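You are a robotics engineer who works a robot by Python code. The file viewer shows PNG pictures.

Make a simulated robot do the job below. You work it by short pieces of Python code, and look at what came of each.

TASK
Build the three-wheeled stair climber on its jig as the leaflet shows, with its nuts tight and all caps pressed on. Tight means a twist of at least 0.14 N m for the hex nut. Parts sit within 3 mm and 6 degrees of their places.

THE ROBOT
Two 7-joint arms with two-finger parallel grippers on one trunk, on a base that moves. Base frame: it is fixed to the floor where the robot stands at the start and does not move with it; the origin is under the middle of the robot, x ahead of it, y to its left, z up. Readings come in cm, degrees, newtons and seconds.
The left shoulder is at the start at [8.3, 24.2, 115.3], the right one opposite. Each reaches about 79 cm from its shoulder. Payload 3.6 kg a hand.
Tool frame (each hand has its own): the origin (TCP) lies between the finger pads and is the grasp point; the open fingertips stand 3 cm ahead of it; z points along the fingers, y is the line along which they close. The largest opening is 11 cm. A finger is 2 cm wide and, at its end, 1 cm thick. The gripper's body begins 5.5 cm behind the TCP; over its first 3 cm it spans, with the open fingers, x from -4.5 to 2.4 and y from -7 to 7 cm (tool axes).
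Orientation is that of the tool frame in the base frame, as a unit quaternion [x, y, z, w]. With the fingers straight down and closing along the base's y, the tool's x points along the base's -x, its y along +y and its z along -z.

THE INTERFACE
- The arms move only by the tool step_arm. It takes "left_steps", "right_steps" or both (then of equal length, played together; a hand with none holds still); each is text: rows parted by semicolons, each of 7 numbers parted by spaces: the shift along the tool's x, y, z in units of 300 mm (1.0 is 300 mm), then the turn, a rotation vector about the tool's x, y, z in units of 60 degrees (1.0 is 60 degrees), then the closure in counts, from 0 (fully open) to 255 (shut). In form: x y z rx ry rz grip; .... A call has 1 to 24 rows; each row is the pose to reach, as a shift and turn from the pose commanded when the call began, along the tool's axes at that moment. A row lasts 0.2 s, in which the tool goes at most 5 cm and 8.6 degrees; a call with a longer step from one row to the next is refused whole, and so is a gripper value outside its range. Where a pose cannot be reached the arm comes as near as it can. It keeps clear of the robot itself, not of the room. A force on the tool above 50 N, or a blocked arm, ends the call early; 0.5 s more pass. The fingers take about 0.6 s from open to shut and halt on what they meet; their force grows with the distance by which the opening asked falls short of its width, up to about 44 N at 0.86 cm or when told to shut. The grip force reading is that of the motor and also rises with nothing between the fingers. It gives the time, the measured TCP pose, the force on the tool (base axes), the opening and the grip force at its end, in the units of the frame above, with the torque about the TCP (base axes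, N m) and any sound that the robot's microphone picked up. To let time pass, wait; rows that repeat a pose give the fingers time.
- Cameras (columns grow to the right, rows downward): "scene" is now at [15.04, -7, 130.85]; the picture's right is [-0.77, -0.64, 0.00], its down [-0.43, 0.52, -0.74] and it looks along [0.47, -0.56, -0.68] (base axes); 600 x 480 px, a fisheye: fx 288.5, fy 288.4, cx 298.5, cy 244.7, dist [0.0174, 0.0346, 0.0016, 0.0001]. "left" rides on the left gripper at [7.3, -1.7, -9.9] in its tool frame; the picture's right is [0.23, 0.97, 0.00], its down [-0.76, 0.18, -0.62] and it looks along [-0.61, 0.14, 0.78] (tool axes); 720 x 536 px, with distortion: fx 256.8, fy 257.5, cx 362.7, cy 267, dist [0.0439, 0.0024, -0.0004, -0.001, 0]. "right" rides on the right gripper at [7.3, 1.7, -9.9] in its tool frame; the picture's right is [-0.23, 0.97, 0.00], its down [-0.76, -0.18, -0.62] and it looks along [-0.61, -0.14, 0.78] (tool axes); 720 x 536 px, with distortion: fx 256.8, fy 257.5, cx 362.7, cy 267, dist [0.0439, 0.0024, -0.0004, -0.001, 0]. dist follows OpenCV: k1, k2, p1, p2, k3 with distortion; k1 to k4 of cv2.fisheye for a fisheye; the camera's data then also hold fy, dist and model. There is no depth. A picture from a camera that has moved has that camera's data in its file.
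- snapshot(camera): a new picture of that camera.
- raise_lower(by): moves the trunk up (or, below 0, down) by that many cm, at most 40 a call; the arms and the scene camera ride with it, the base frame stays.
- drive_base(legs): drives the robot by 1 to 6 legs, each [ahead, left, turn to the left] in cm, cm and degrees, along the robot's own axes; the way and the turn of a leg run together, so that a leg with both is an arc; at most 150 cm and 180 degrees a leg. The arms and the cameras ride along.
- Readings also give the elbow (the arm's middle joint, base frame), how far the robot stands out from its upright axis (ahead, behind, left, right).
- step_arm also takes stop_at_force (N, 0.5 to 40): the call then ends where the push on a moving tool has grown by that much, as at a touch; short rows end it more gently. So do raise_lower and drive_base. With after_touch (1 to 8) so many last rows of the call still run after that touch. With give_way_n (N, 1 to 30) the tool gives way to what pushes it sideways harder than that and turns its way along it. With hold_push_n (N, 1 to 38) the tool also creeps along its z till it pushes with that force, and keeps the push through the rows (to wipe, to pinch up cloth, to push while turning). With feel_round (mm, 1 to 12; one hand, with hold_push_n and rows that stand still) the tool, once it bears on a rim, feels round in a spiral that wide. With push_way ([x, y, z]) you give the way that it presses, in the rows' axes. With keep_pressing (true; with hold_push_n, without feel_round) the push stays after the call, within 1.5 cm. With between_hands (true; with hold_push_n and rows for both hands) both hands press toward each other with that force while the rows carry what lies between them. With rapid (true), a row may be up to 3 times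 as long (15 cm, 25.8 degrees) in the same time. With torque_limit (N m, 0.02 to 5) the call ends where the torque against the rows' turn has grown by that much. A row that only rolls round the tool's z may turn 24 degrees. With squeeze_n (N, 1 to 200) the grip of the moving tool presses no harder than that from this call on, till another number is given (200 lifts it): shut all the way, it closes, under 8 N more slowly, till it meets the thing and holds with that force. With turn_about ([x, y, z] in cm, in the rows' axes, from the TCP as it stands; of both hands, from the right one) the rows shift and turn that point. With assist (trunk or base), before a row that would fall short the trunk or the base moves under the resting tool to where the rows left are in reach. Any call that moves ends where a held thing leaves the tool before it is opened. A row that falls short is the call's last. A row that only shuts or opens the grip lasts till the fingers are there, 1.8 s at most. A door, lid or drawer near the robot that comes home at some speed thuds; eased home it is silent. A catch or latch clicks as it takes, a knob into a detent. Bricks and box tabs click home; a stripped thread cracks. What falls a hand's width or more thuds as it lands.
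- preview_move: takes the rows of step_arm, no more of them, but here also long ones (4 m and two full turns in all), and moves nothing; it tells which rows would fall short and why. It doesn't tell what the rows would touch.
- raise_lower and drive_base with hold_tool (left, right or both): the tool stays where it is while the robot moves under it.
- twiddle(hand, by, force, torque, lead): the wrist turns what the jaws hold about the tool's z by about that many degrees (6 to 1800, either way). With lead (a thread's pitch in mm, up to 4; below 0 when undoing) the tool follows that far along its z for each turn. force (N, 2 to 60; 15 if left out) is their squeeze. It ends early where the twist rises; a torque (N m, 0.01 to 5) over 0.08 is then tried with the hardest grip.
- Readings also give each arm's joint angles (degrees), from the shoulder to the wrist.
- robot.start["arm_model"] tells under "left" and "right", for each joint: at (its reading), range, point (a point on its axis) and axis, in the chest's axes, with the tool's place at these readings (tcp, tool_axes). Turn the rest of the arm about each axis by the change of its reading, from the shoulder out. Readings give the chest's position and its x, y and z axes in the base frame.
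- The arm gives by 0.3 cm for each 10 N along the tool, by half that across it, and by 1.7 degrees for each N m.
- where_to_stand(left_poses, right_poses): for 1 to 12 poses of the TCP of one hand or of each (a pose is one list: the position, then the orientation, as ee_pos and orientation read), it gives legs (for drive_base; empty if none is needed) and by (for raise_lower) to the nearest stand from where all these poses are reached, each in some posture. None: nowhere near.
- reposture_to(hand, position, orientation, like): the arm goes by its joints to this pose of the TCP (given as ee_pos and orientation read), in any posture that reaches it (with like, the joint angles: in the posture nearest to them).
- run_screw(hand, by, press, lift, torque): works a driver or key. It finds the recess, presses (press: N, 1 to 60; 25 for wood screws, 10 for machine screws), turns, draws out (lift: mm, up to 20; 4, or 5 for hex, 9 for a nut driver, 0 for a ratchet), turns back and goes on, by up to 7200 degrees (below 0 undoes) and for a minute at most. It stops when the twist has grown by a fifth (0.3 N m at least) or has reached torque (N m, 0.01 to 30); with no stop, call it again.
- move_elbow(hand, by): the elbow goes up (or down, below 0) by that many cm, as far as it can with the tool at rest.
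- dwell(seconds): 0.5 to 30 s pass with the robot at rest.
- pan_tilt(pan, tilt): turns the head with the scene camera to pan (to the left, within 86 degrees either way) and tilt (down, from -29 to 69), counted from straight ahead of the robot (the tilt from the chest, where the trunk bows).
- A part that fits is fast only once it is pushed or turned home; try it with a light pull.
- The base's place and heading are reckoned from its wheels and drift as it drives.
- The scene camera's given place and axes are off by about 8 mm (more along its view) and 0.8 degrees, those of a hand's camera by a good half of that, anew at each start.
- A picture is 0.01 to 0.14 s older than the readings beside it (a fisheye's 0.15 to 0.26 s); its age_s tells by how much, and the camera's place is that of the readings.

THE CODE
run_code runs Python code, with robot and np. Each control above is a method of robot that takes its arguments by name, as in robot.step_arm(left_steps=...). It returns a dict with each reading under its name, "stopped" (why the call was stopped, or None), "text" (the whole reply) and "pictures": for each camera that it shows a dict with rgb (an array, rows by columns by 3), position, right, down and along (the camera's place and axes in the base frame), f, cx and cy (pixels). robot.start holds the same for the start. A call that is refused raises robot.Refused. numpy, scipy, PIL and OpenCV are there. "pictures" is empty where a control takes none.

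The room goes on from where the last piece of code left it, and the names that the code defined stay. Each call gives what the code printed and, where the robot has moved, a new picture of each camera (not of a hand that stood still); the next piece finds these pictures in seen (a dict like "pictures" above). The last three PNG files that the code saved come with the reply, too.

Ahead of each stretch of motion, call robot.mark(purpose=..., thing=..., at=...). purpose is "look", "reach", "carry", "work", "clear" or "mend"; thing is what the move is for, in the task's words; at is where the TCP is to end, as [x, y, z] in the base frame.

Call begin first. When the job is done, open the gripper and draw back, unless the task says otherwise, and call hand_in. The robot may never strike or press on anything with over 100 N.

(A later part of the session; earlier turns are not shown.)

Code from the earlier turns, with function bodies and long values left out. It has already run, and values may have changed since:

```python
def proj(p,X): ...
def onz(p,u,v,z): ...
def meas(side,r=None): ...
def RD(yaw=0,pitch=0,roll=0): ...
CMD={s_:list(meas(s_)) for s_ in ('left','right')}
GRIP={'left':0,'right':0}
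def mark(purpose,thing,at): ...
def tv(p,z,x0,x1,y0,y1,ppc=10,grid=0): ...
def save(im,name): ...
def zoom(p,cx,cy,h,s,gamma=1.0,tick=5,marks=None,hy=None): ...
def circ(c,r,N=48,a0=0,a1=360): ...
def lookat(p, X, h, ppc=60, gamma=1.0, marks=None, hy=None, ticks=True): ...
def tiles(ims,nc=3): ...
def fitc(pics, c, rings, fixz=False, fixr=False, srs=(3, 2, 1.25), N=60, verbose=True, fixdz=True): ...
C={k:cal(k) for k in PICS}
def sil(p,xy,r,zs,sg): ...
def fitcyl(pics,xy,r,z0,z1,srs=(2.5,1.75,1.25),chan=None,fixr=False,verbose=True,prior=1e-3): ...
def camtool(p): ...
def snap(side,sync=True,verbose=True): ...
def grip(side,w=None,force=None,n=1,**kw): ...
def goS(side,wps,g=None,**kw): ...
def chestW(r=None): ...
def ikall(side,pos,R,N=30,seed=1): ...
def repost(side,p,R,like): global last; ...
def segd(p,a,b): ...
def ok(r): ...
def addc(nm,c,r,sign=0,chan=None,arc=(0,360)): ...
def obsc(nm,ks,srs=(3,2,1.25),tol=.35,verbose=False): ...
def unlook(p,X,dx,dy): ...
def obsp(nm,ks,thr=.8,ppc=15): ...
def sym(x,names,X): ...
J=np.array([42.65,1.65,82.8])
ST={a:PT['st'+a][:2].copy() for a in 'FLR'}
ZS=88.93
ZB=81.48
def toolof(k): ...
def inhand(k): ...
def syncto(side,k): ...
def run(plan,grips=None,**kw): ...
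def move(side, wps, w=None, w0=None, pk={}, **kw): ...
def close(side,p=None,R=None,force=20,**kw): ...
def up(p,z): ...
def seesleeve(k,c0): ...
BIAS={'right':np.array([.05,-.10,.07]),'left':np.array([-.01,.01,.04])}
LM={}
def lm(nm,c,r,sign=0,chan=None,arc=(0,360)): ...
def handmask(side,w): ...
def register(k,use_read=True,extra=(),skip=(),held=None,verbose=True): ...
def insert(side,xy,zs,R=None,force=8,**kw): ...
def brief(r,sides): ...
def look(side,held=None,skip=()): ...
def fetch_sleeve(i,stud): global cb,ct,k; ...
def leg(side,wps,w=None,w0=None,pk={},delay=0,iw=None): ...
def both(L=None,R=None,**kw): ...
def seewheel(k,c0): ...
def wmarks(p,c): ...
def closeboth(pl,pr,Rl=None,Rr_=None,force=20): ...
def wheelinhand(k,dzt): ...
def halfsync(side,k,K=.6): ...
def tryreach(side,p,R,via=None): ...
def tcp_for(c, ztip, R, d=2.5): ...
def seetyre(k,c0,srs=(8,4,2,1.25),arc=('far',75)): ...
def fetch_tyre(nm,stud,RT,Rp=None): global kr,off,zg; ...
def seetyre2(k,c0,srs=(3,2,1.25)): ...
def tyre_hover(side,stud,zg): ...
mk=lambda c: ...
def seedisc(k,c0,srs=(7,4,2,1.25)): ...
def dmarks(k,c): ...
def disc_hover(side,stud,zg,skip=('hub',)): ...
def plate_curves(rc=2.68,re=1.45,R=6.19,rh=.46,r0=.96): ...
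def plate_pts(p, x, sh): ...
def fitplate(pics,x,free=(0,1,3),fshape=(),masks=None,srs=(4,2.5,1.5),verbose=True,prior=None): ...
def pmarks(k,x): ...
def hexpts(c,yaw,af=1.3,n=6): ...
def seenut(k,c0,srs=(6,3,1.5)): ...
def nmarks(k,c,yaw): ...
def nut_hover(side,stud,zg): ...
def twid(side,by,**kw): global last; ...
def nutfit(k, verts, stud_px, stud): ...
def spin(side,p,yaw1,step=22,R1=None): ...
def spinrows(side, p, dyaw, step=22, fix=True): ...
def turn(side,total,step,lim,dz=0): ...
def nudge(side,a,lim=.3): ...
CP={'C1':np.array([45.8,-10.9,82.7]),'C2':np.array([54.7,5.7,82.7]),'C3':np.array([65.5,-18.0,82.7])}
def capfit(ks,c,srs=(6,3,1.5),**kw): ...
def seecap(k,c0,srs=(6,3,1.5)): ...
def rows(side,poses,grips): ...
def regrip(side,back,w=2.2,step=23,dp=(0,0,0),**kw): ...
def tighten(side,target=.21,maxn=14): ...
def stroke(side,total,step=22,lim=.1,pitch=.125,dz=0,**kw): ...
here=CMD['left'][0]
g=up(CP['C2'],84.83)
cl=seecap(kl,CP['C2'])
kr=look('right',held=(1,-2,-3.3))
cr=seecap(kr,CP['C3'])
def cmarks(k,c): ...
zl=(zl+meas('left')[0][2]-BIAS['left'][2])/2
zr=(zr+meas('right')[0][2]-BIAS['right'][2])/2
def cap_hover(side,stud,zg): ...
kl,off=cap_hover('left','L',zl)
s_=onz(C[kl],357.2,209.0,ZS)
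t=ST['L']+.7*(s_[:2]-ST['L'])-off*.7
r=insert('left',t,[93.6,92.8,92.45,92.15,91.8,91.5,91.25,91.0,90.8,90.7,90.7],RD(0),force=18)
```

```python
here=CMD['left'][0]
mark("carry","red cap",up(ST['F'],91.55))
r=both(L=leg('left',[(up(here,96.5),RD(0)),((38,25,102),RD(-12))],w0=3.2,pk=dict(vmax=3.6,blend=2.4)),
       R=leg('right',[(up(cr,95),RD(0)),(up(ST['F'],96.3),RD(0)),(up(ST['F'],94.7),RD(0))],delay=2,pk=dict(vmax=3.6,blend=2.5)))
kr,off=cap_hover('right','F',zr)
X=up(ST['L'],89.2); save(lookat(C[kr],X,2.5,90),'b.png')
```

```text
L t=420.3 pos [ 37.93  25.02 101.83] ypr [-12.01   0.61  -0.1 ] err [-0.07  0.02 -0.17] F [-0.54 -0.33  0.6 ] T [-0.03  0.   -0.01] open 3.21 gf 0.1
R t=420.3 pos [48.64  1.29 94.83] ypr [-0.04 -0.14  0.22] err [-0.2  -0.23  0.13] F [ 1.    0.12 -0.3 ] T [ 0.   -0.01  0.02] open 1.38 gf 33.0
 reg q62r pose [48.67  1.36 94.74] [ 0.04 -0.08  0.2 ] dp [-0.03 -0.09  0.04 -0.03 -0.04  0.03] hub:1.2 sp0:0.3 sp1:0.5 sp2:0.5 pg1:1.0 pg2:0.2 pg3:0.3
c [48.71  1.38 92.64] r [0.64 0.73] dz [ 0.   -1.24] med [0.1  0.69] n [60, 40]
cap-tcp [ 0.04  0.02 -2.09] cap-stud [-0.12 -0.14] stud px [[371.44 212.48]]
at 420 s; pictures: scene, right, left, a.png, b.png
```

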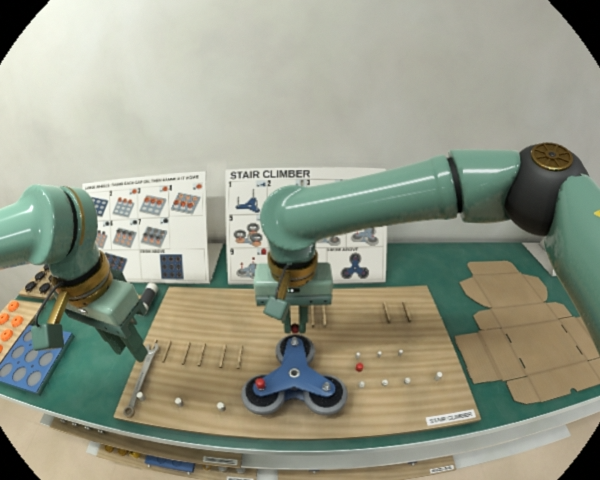

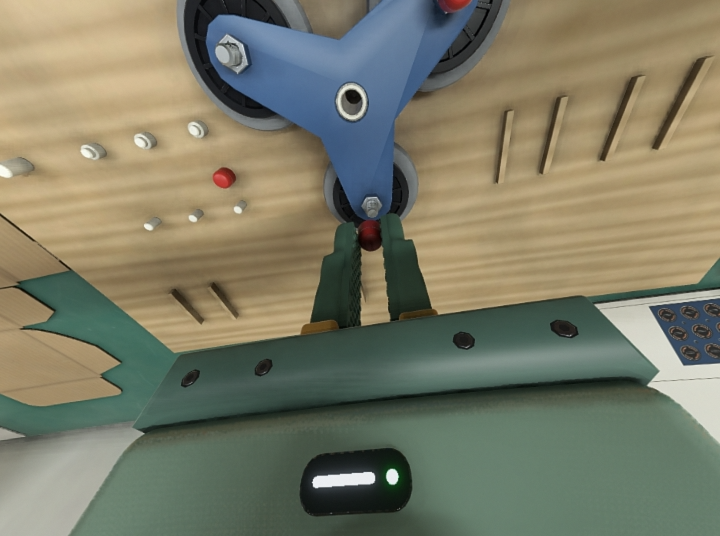

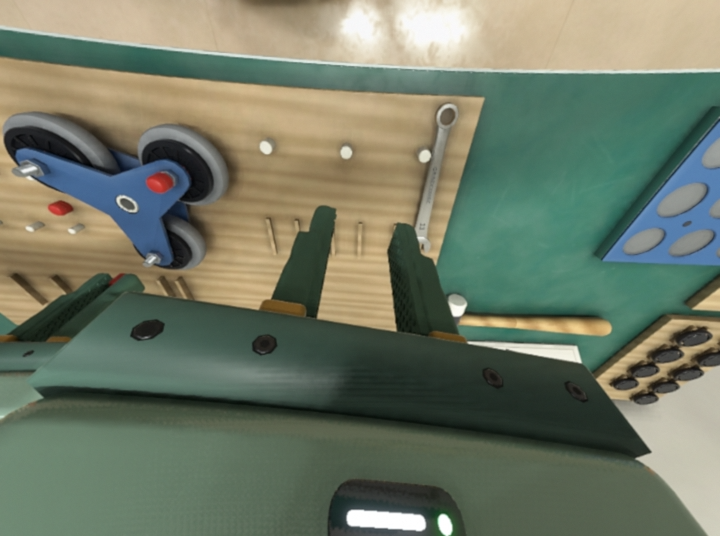

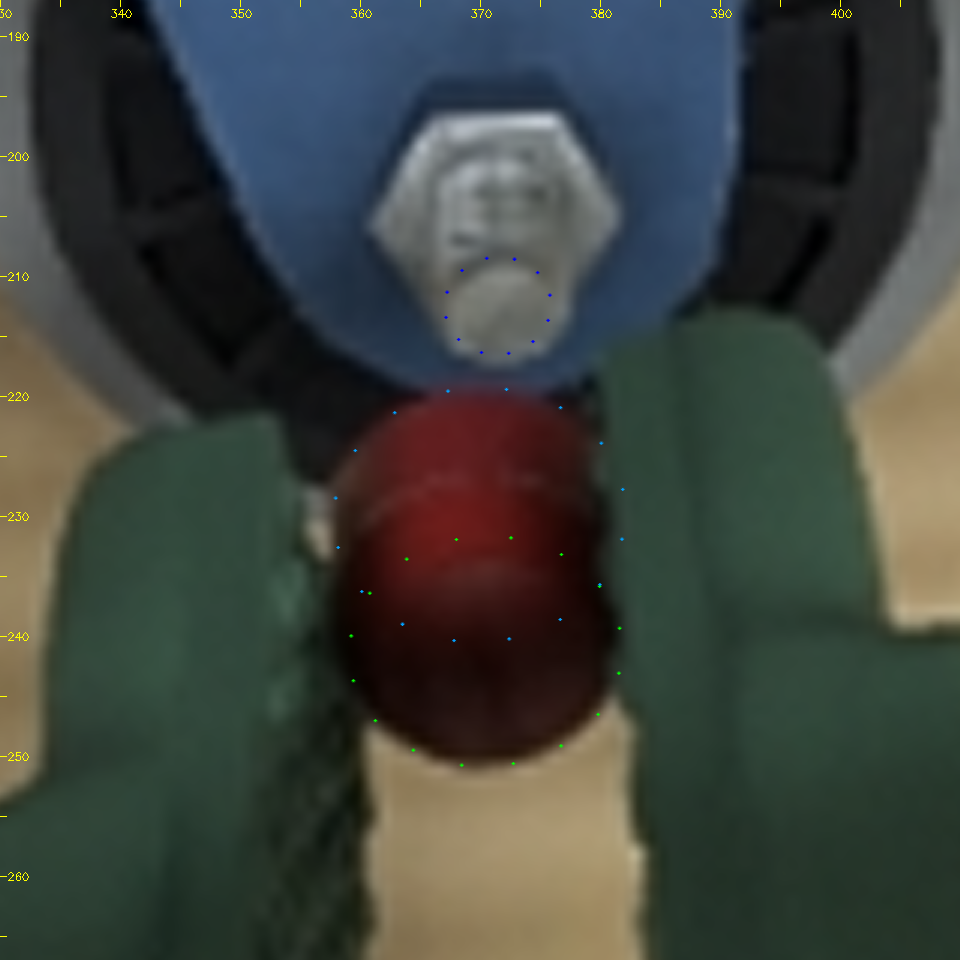

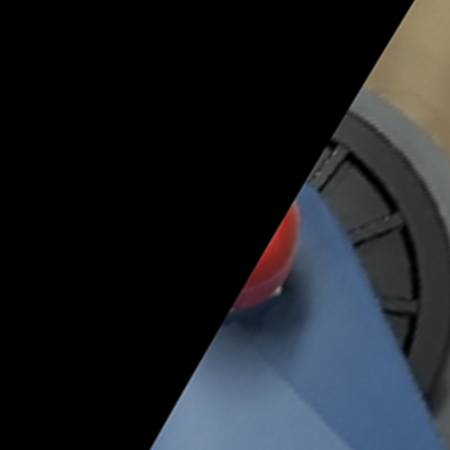

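```python
s_=onz(C[kr],371.9,213.0,ZS); print(s_)
CMD['right'][0]=CMD['right'][0]*.5+toolof(kr)[0]*.5
t=ST['F']+.7*(s_[:2]-ST['F'])-off*.7
r=insert('right',t,[93.6,92.8,92.45,92.15,91.8,91.5,91.25,91.0,90.8,90.7,90.7],RD(0),force=18)
print('cap bottom',meas('right')[0][2]-BIAS['right'][2]-(zr-ZB))
```

```text
[48.88  1.55 88.93]
R t=423.5 pos [48.93  1.54 91.58] ypr [-0.04 -0.25  0.2 ] err [0.09 0.02 0.88] F [-4.41 -2.74  4.7 ] T [-0.05  0.11 -0.03] open 1.38 gf 32.7
  ! ['heard: snap', "stopped in row 11 (right hand): the force on the tool changed by as much as was asked; the commanded pose now lies on the row's line, as far along as the tool got"]
cap bottom 88.11500000000001
at 423 s; pictures: scene, right
```

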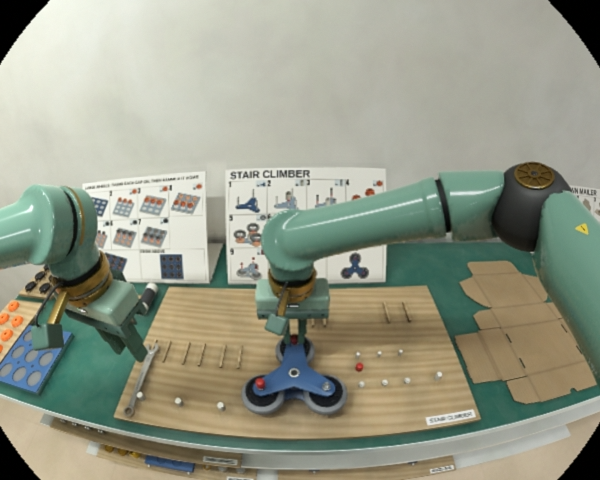

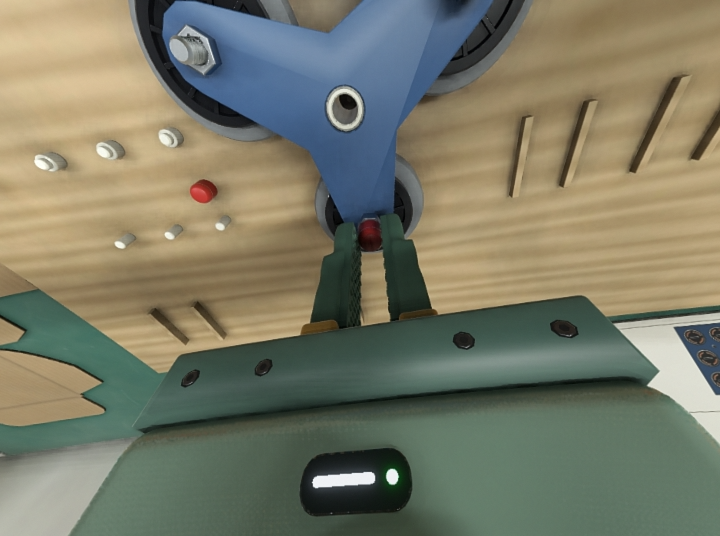

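```python
here=CMD['right'][0]; g=up(CP['C1'],84.85)
mark("reach","red cap",g)
r=move('right',[(up(here,95),RD(0)),(up(g,94),RD(0)),(g,RD(0))],w0=2.8,pk=dict(vmax=3.2,blend=2))
kr=look('right',held=(1,-2,-3.3),skip=('hub',)); cr=seecap(kr,CP['C1']); print('rel',cr-toolof(kr)[0])
assert np.linalg.norm((cr-CMD['right'][0])[:2])<.45
r=close('right',up(cr,84.85),RD(0),36); assert 1.2<r['right_opening']<1.5
zr=(84.85+meas('right')[0][2]-BIAS['right'][2])/2
mark("carry","red cap",up(ST['R'],91.55))
r=move('right',[(up(cr,95.5),RD(0)),(up(ST['R'],96.3),RD(0)),(up(ST['R'],94.7),RD(0))],pk=dict(vmax=3.0,blend=2.5))
kr,off=cap_hover('right','R',zr)
```

```text
R t=427.0 pos [ 46.41 -10.73  84.75] ypr [-0.04 -0.25  0.2 ] err [ 0.28  0.18 -0.1 ] F [-0.3  -0.48 -0.1 ] T [ 0.02  0.   -0.01] open 2.8 gf 0.2
 reg q63r pose [ 46.43 -10.74  84.72] [ 0.   -0.23  0.25] dp [-0.01  0.   -0.17  0.1   0.01  0.02] pgH:0.4 sp0:0.5 sp2:0.9 pg1:0.5 pg2:0.4 pg3:0.1 cb4:0.3
c [ 46.1  -10.91  82.78] r [0.64 0.73] dz [ 0.   -1.24] med [0.48 0.21] n [57, 60]
rel [-0.33 -0.17 -1.94]
R t=428.1 pos [ 46.24 -10.83  84.81] ypr [0.07 0.1  0.13] err [ 0.14  0.08 -0.04] F [ 0.73 -0.96  1.3 ] T [ 0.01 -0.06  0.02] open 1.4 gf 32.9
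R t=430.1 pos [39.33 -3.77 94.61] ypr [-0.16  0.09  0.24] err [-0.11 -0.13 -0.09] F [ 0.37  0.19 -0.9 ] T [-0.02 -0.06 -0.01] open 1.4 gf 32.9
 reg q64r pose [39.28 -3.73 94.51] [-0.11  0.05  0.22] dp [ 0.01 -0.09  0.03 -0.03 -0.02  0.14] pgH:0.2 pgA:0.1 hub:0.7 sp1:0.4 sp2:0.6 pg1:0.5 pg2:0.2 pg3:0.1 lab0:0.2 lab1:0.1 lab2:0.2 cb0:0.4 cb4:0.0
c [39.27 -3.72 92.49] r [0.64 0.73] dz [ 0.   -1.24] med [0.09 0.2 ] n [60, 44]
cap-tcp [-0.01  0.01 -2.02] cap-stud [-0.17 -0.08] stud px [[370.44 214.08]]
at 430 s; pictures: scene, right, a.png
```

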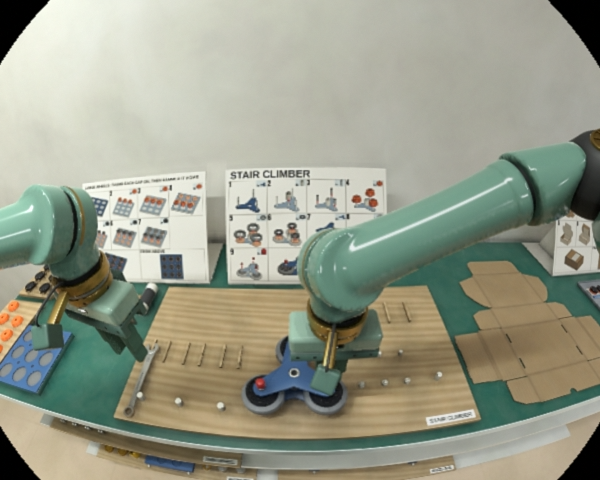

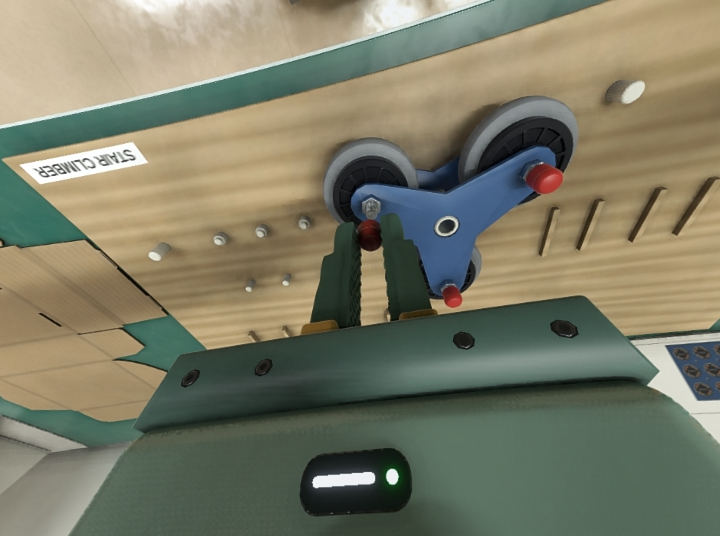

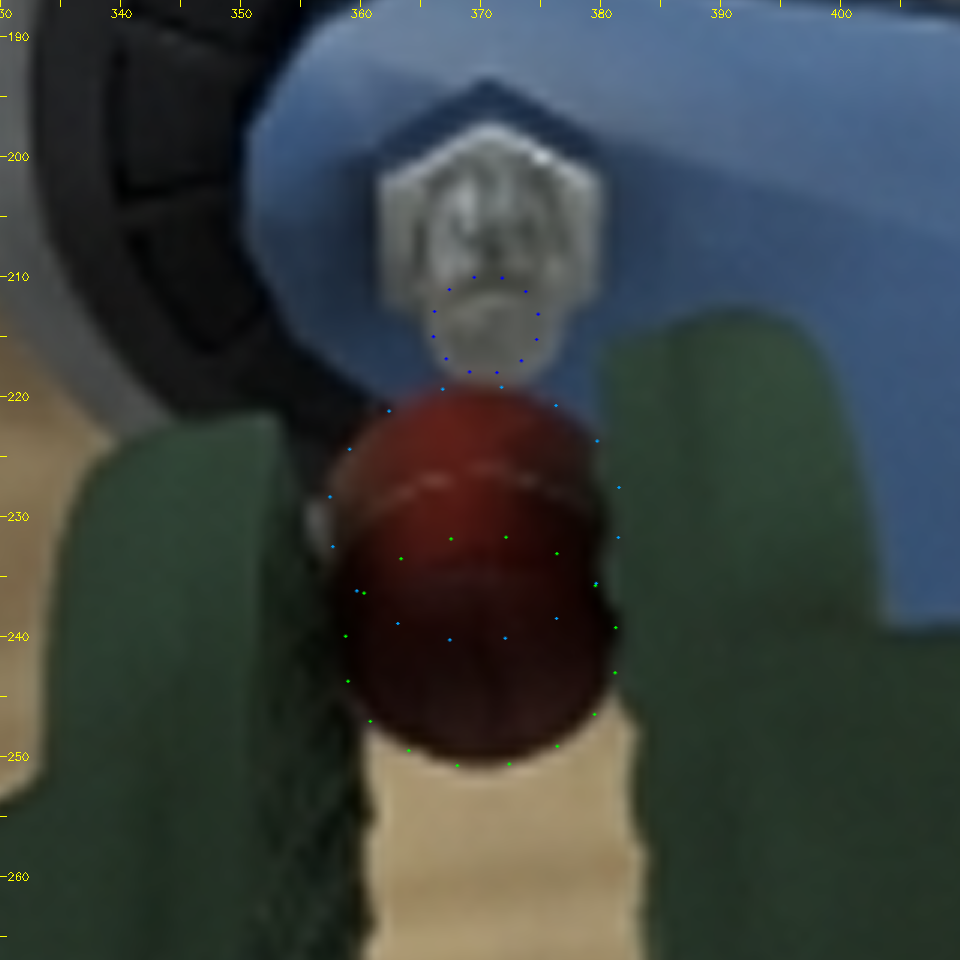

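```python
s_=onz(C[kr],370.9,215.1,ZS); print(s_)
CMD['right'][0]=CMD['right'][0]*.6+toolof(kr)[0]*.4
t=ST['R']+.6*(s_[:2]-ST['R'])-off*.7
r=insert('right',t,[93.6,92.8,92.4,92.1,91.75,91.45,91.2,90.95,90.75,90.65,90.65],RD(0),force=18)
print('cap bottom',meas('right')[0][2]-BIAS['right'][2]-(zr-ZB))
```

```text
[39.52 -3.63 88.93]
R t=433.2 pos [39.58 -3.57 91.6 ] ypr [ 0.07 -0.13  0.1 ] err [0.09 0.06 0.95] F [-2.79 -1.24  4.2 ] T [-0.04  0.07  0.03] open 1.4 gf 33.3
  ! ['heard: snap', "stopped in row 11 (right hand): the force on the tool changed by as much as was asked; the commanded pose now lies on the row's line, as far along as the tool got"]
cap bottom 88.215
at 433 s; pictures: scene, right
```

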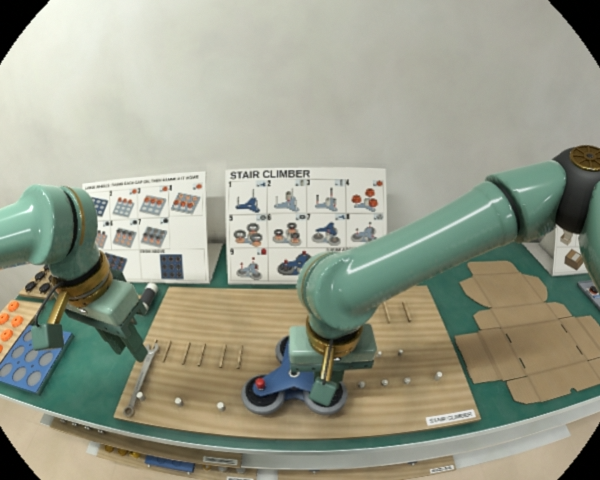

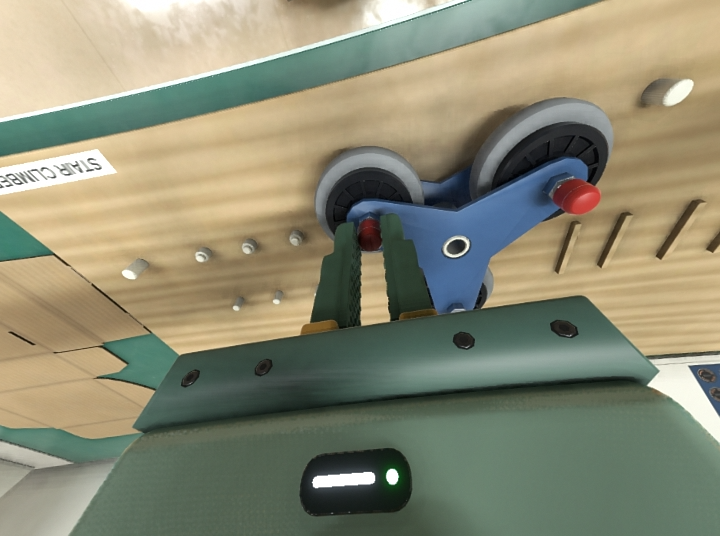

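```python
here=CMD['right'][0]
mark("clear","stair climber",(40,-20,101))
r=both(R=leg('right',[(up(here,97),RD(0)),((40,-20,101),RD(8))],w0=3.4,w=11,iw=2,pk=dict(vmax=3.4,blend=2.4)),L=([tuple(CMD['left'])]*2,[GRIP['left'],0]))
for nm in ('hub',): LM.pop(nm,None)
kr=look('right',skip=('sp0',)); kl=look('left',skip=('sp0','sp1','sp2','pg1','pg2','pg3')); ks_=snap('scene')
Xc=up(J,86)
save(tiles([lookat(C[k_],Xc,11,31,hy=9) for k_ in (kr,kl)],2),'a.png')
for a in 'FLR':
    c,rs,dz=fitc([C[kr],C[kl]],up(ST[a],89.42),[dict(r=.64,chan=(-1,1,1),sign=1,arc=('far',70))],fixr=True,srs=(3,2,1.25)); print(a,'cap top',c[2],'off',c[:2]-ST[a])
save(np.vstack([tv(C[k_],81.5,26,76,-62,62,10,5) for k_ in ('p2s',ks_)]),'b.png')
```

```text
L t=436.7 pos [ 38.09  25.07 101.89] ypr [-12.01   0.5   -0.13] err [ 0.09  0.07 -0.11] F [-0.9   0.82  0.8 ] T [-0.04  0.02  0.01] open 11.02 gf 0.0
R t=436.7 pos [ 39.78 -20.31 100.89] ypr [7.88 0.33 0.24] err [-0.22 -0.31 -0.11] F [-0.07  0.29 -0.7 ] T [ 0.02 -0.01 -0.01] open 10.98 gf 0.1
 reg q65r pose [ 39.8  -20.17 100.78] [7.85 0.31 0.29] dp [-0.02  0.01 -0.03  0.02 -0.05  0.1 ] pgH:0.6 sp1:0.2 sp2:0.2 pg2:1.0 lab0:0.2 lab1:0.1 lab2:0.1 cb0:0.3 cb1:0.1 cb3:0.1 cb6:0.2 cb7:0.1
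 reg q66l pose [ 37.98  25.   101.8 ] [-12.04   0.41  -0.25] dp [ 0.1  -0.02  0.03  0.01 -0.03  0.01] pgA:0.2 pgB:0.2 pgC:0.3
c [48.85  1.38 89.54] r [0.64] dz [0.] med [0.04 0.37] n [60, 7]
F cap top 89.54024548274008 off [ 0.01 -0.14]
c [40.24  6.18 88.35] r [0.64] dz [0.] med [0.1] n [60]
L cap top 88.34812371153812 off [ 0.58 -0.9 ]
c [39.51 -3.65 89.45] r [0.64] dz [0.] med [0.12 0.1 ] n [60, 29]
R cap top 89.446523160376 off [ 0.07 -0.01]
at 437 s; pictures: scene, right, left, a.png, b.png
```

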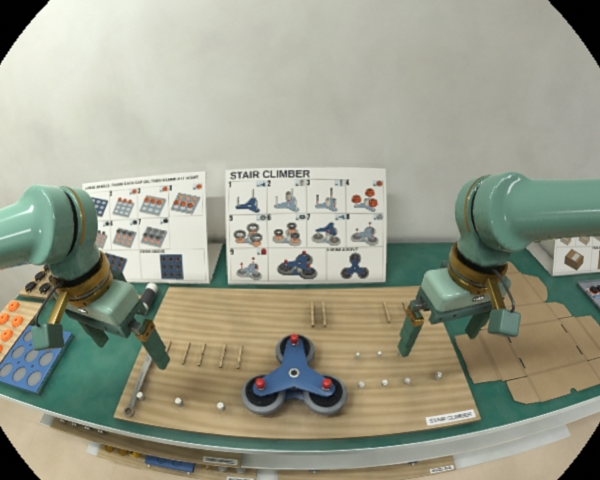

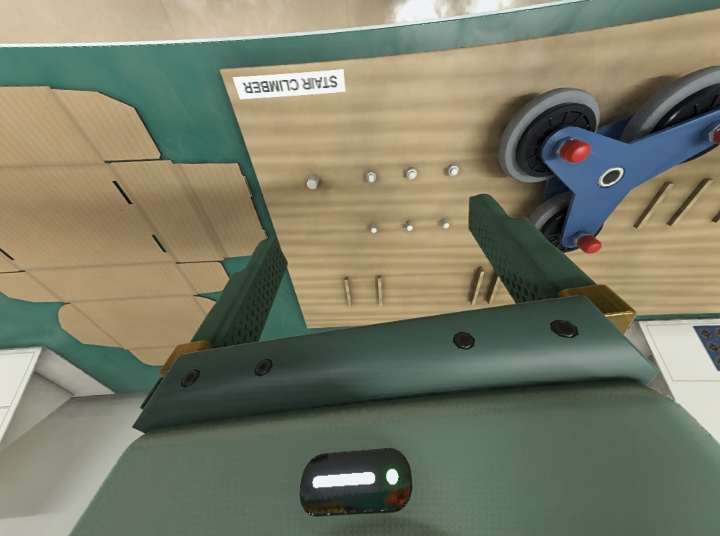

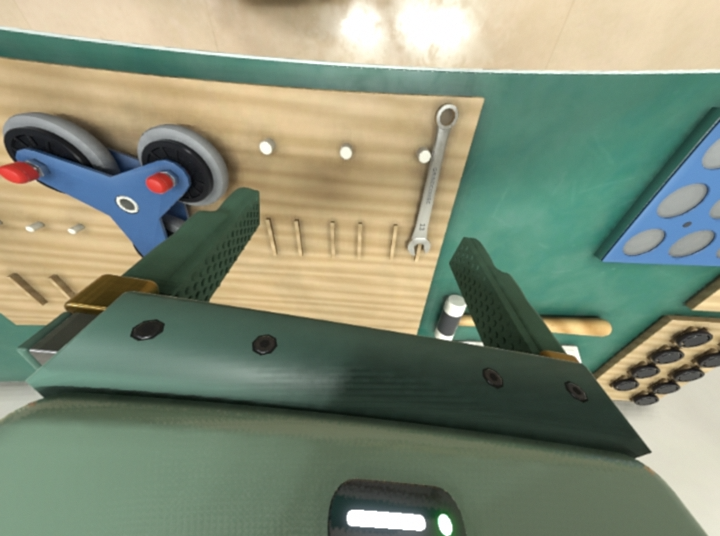

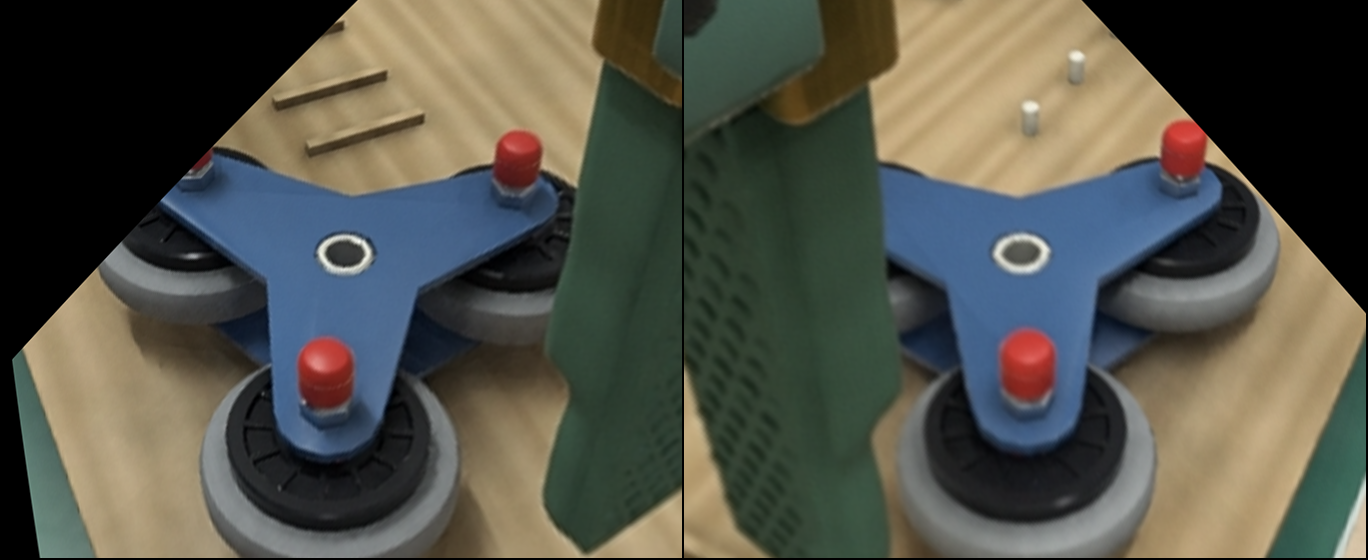

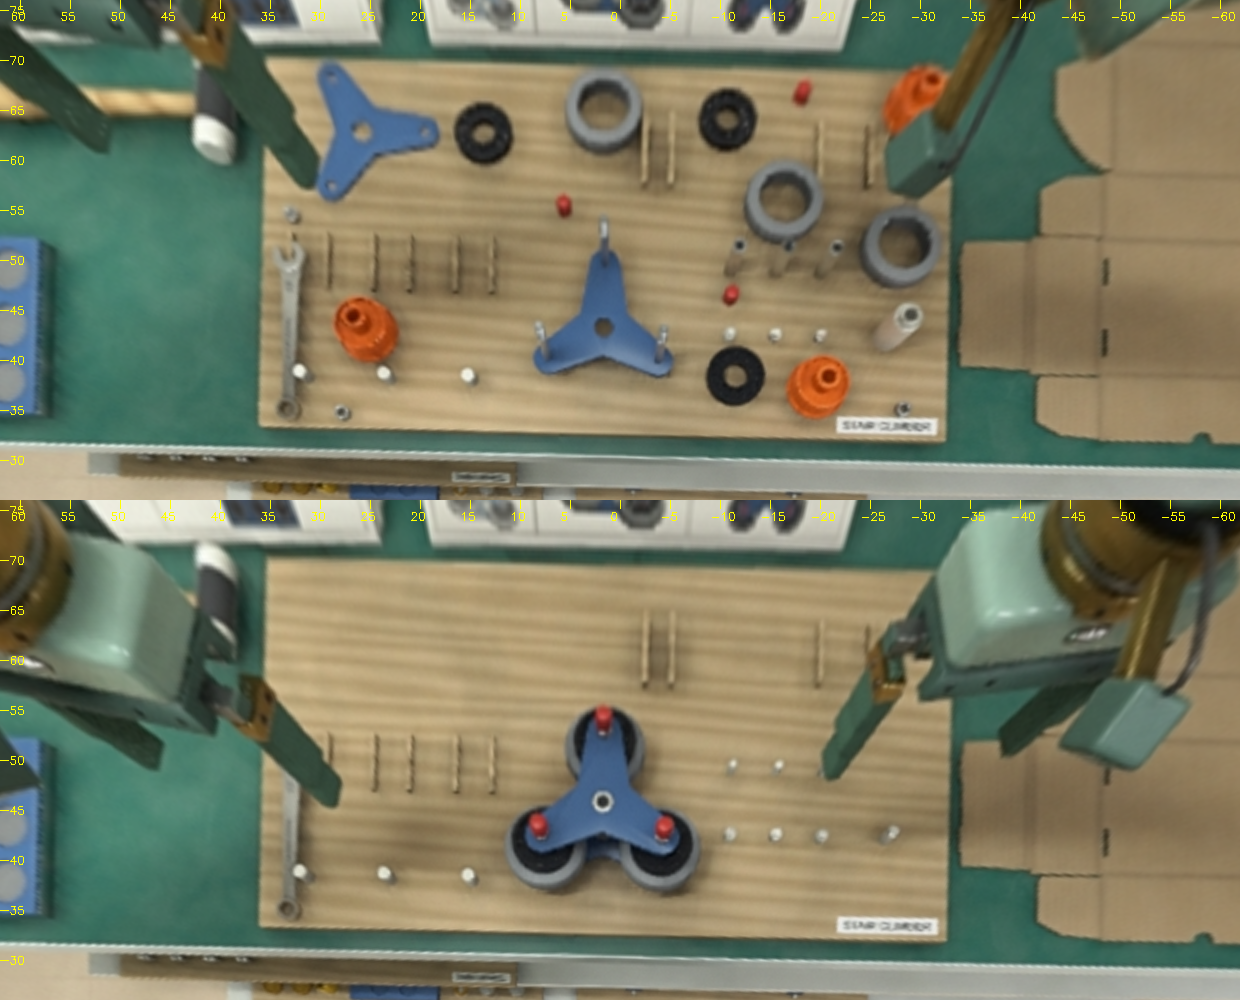

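```python
for a,ks in (('L',['q64r',kl]),('F',['q64r',kr]),('R',[kr,ks_])):
    c,rs,dz=fitc([C[k_] for k_ in ks],up(ST[a],89.45),[dict(r=.64,chan=(-1,1,1),sign=1,arc=('far',70))],fixr=True,srs=(3,2,1.25),verbose=False); print(a,'cap top %.2f'%c[2],'off',c[:2]-ST[a])
save(np.hstack([zoom(C['q24r'],110,345,70,5,hy=65)[::-1,::-1],zoom(C['q51r'],655,320,65,5,hy=65)[::-1,::-1]]).copy(),'a.png')
```

```text
L cap top 89.43 off [0.08 0.03]
F cap top 89.34 off [0.15 0.06]
R cap top 89.28 off [0.12 0.12]
at 437 s; pictures: a.png
```

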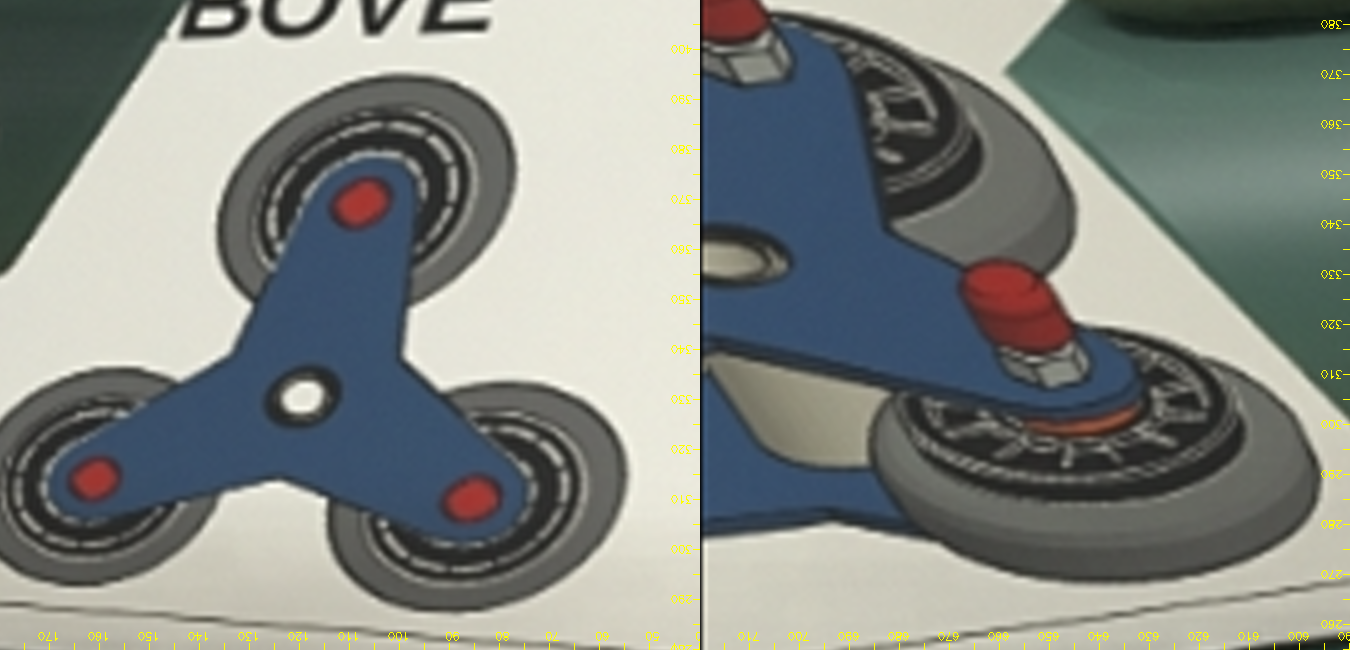

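```python
from PIL import Image
r = robot.snapshot(camera="scene")
im = r["pictures"]["scene"]["rgb"]
Image.fromarray(np.asarray(im).astype(np.uint8)).resize((1200,960), Image.LANCZOS).save("final_check.png")
print(r["text"][:1500])
```

```text
taken
at 437 s; pictures: final_check.png
```

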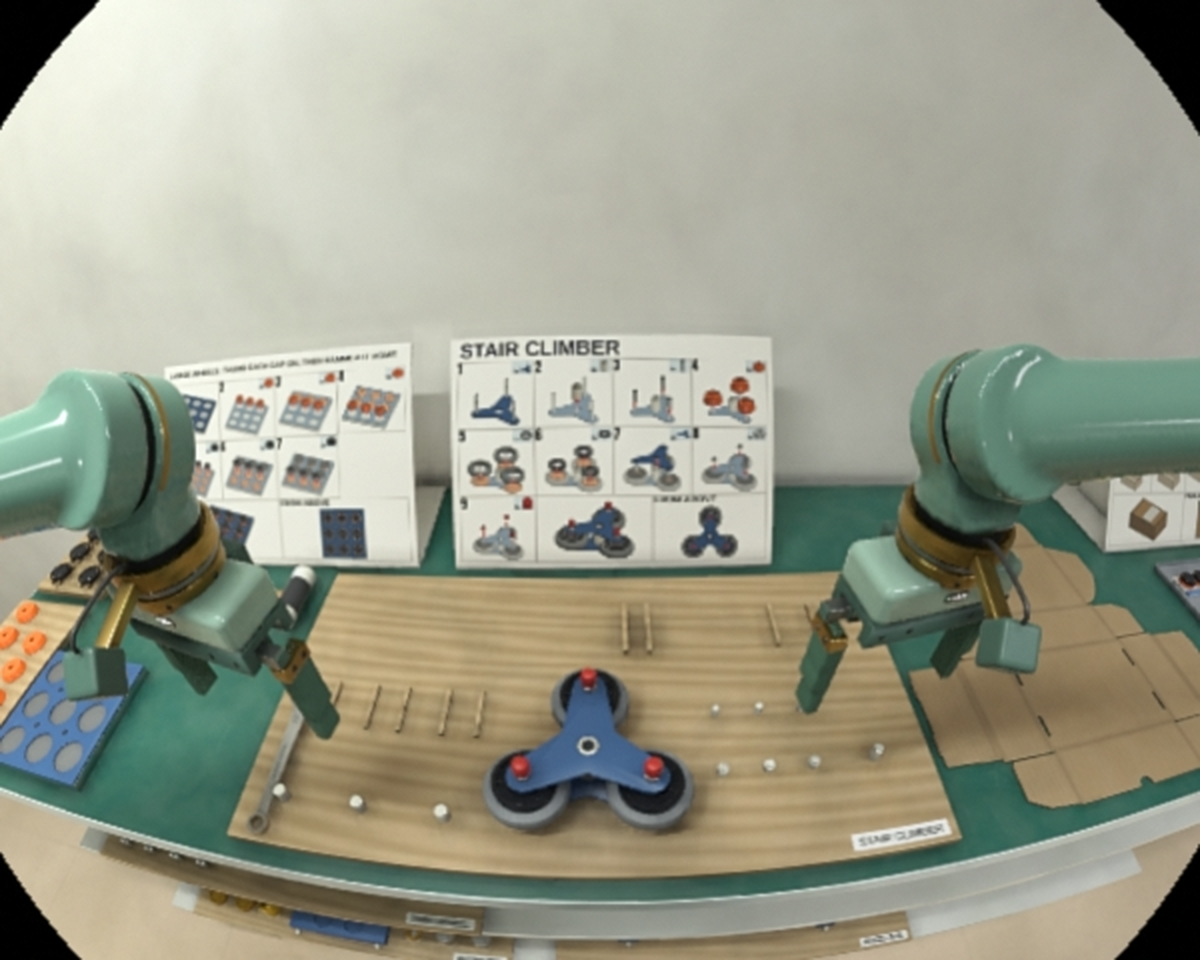

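Request:
hand_in()

```text
Handed in.
```

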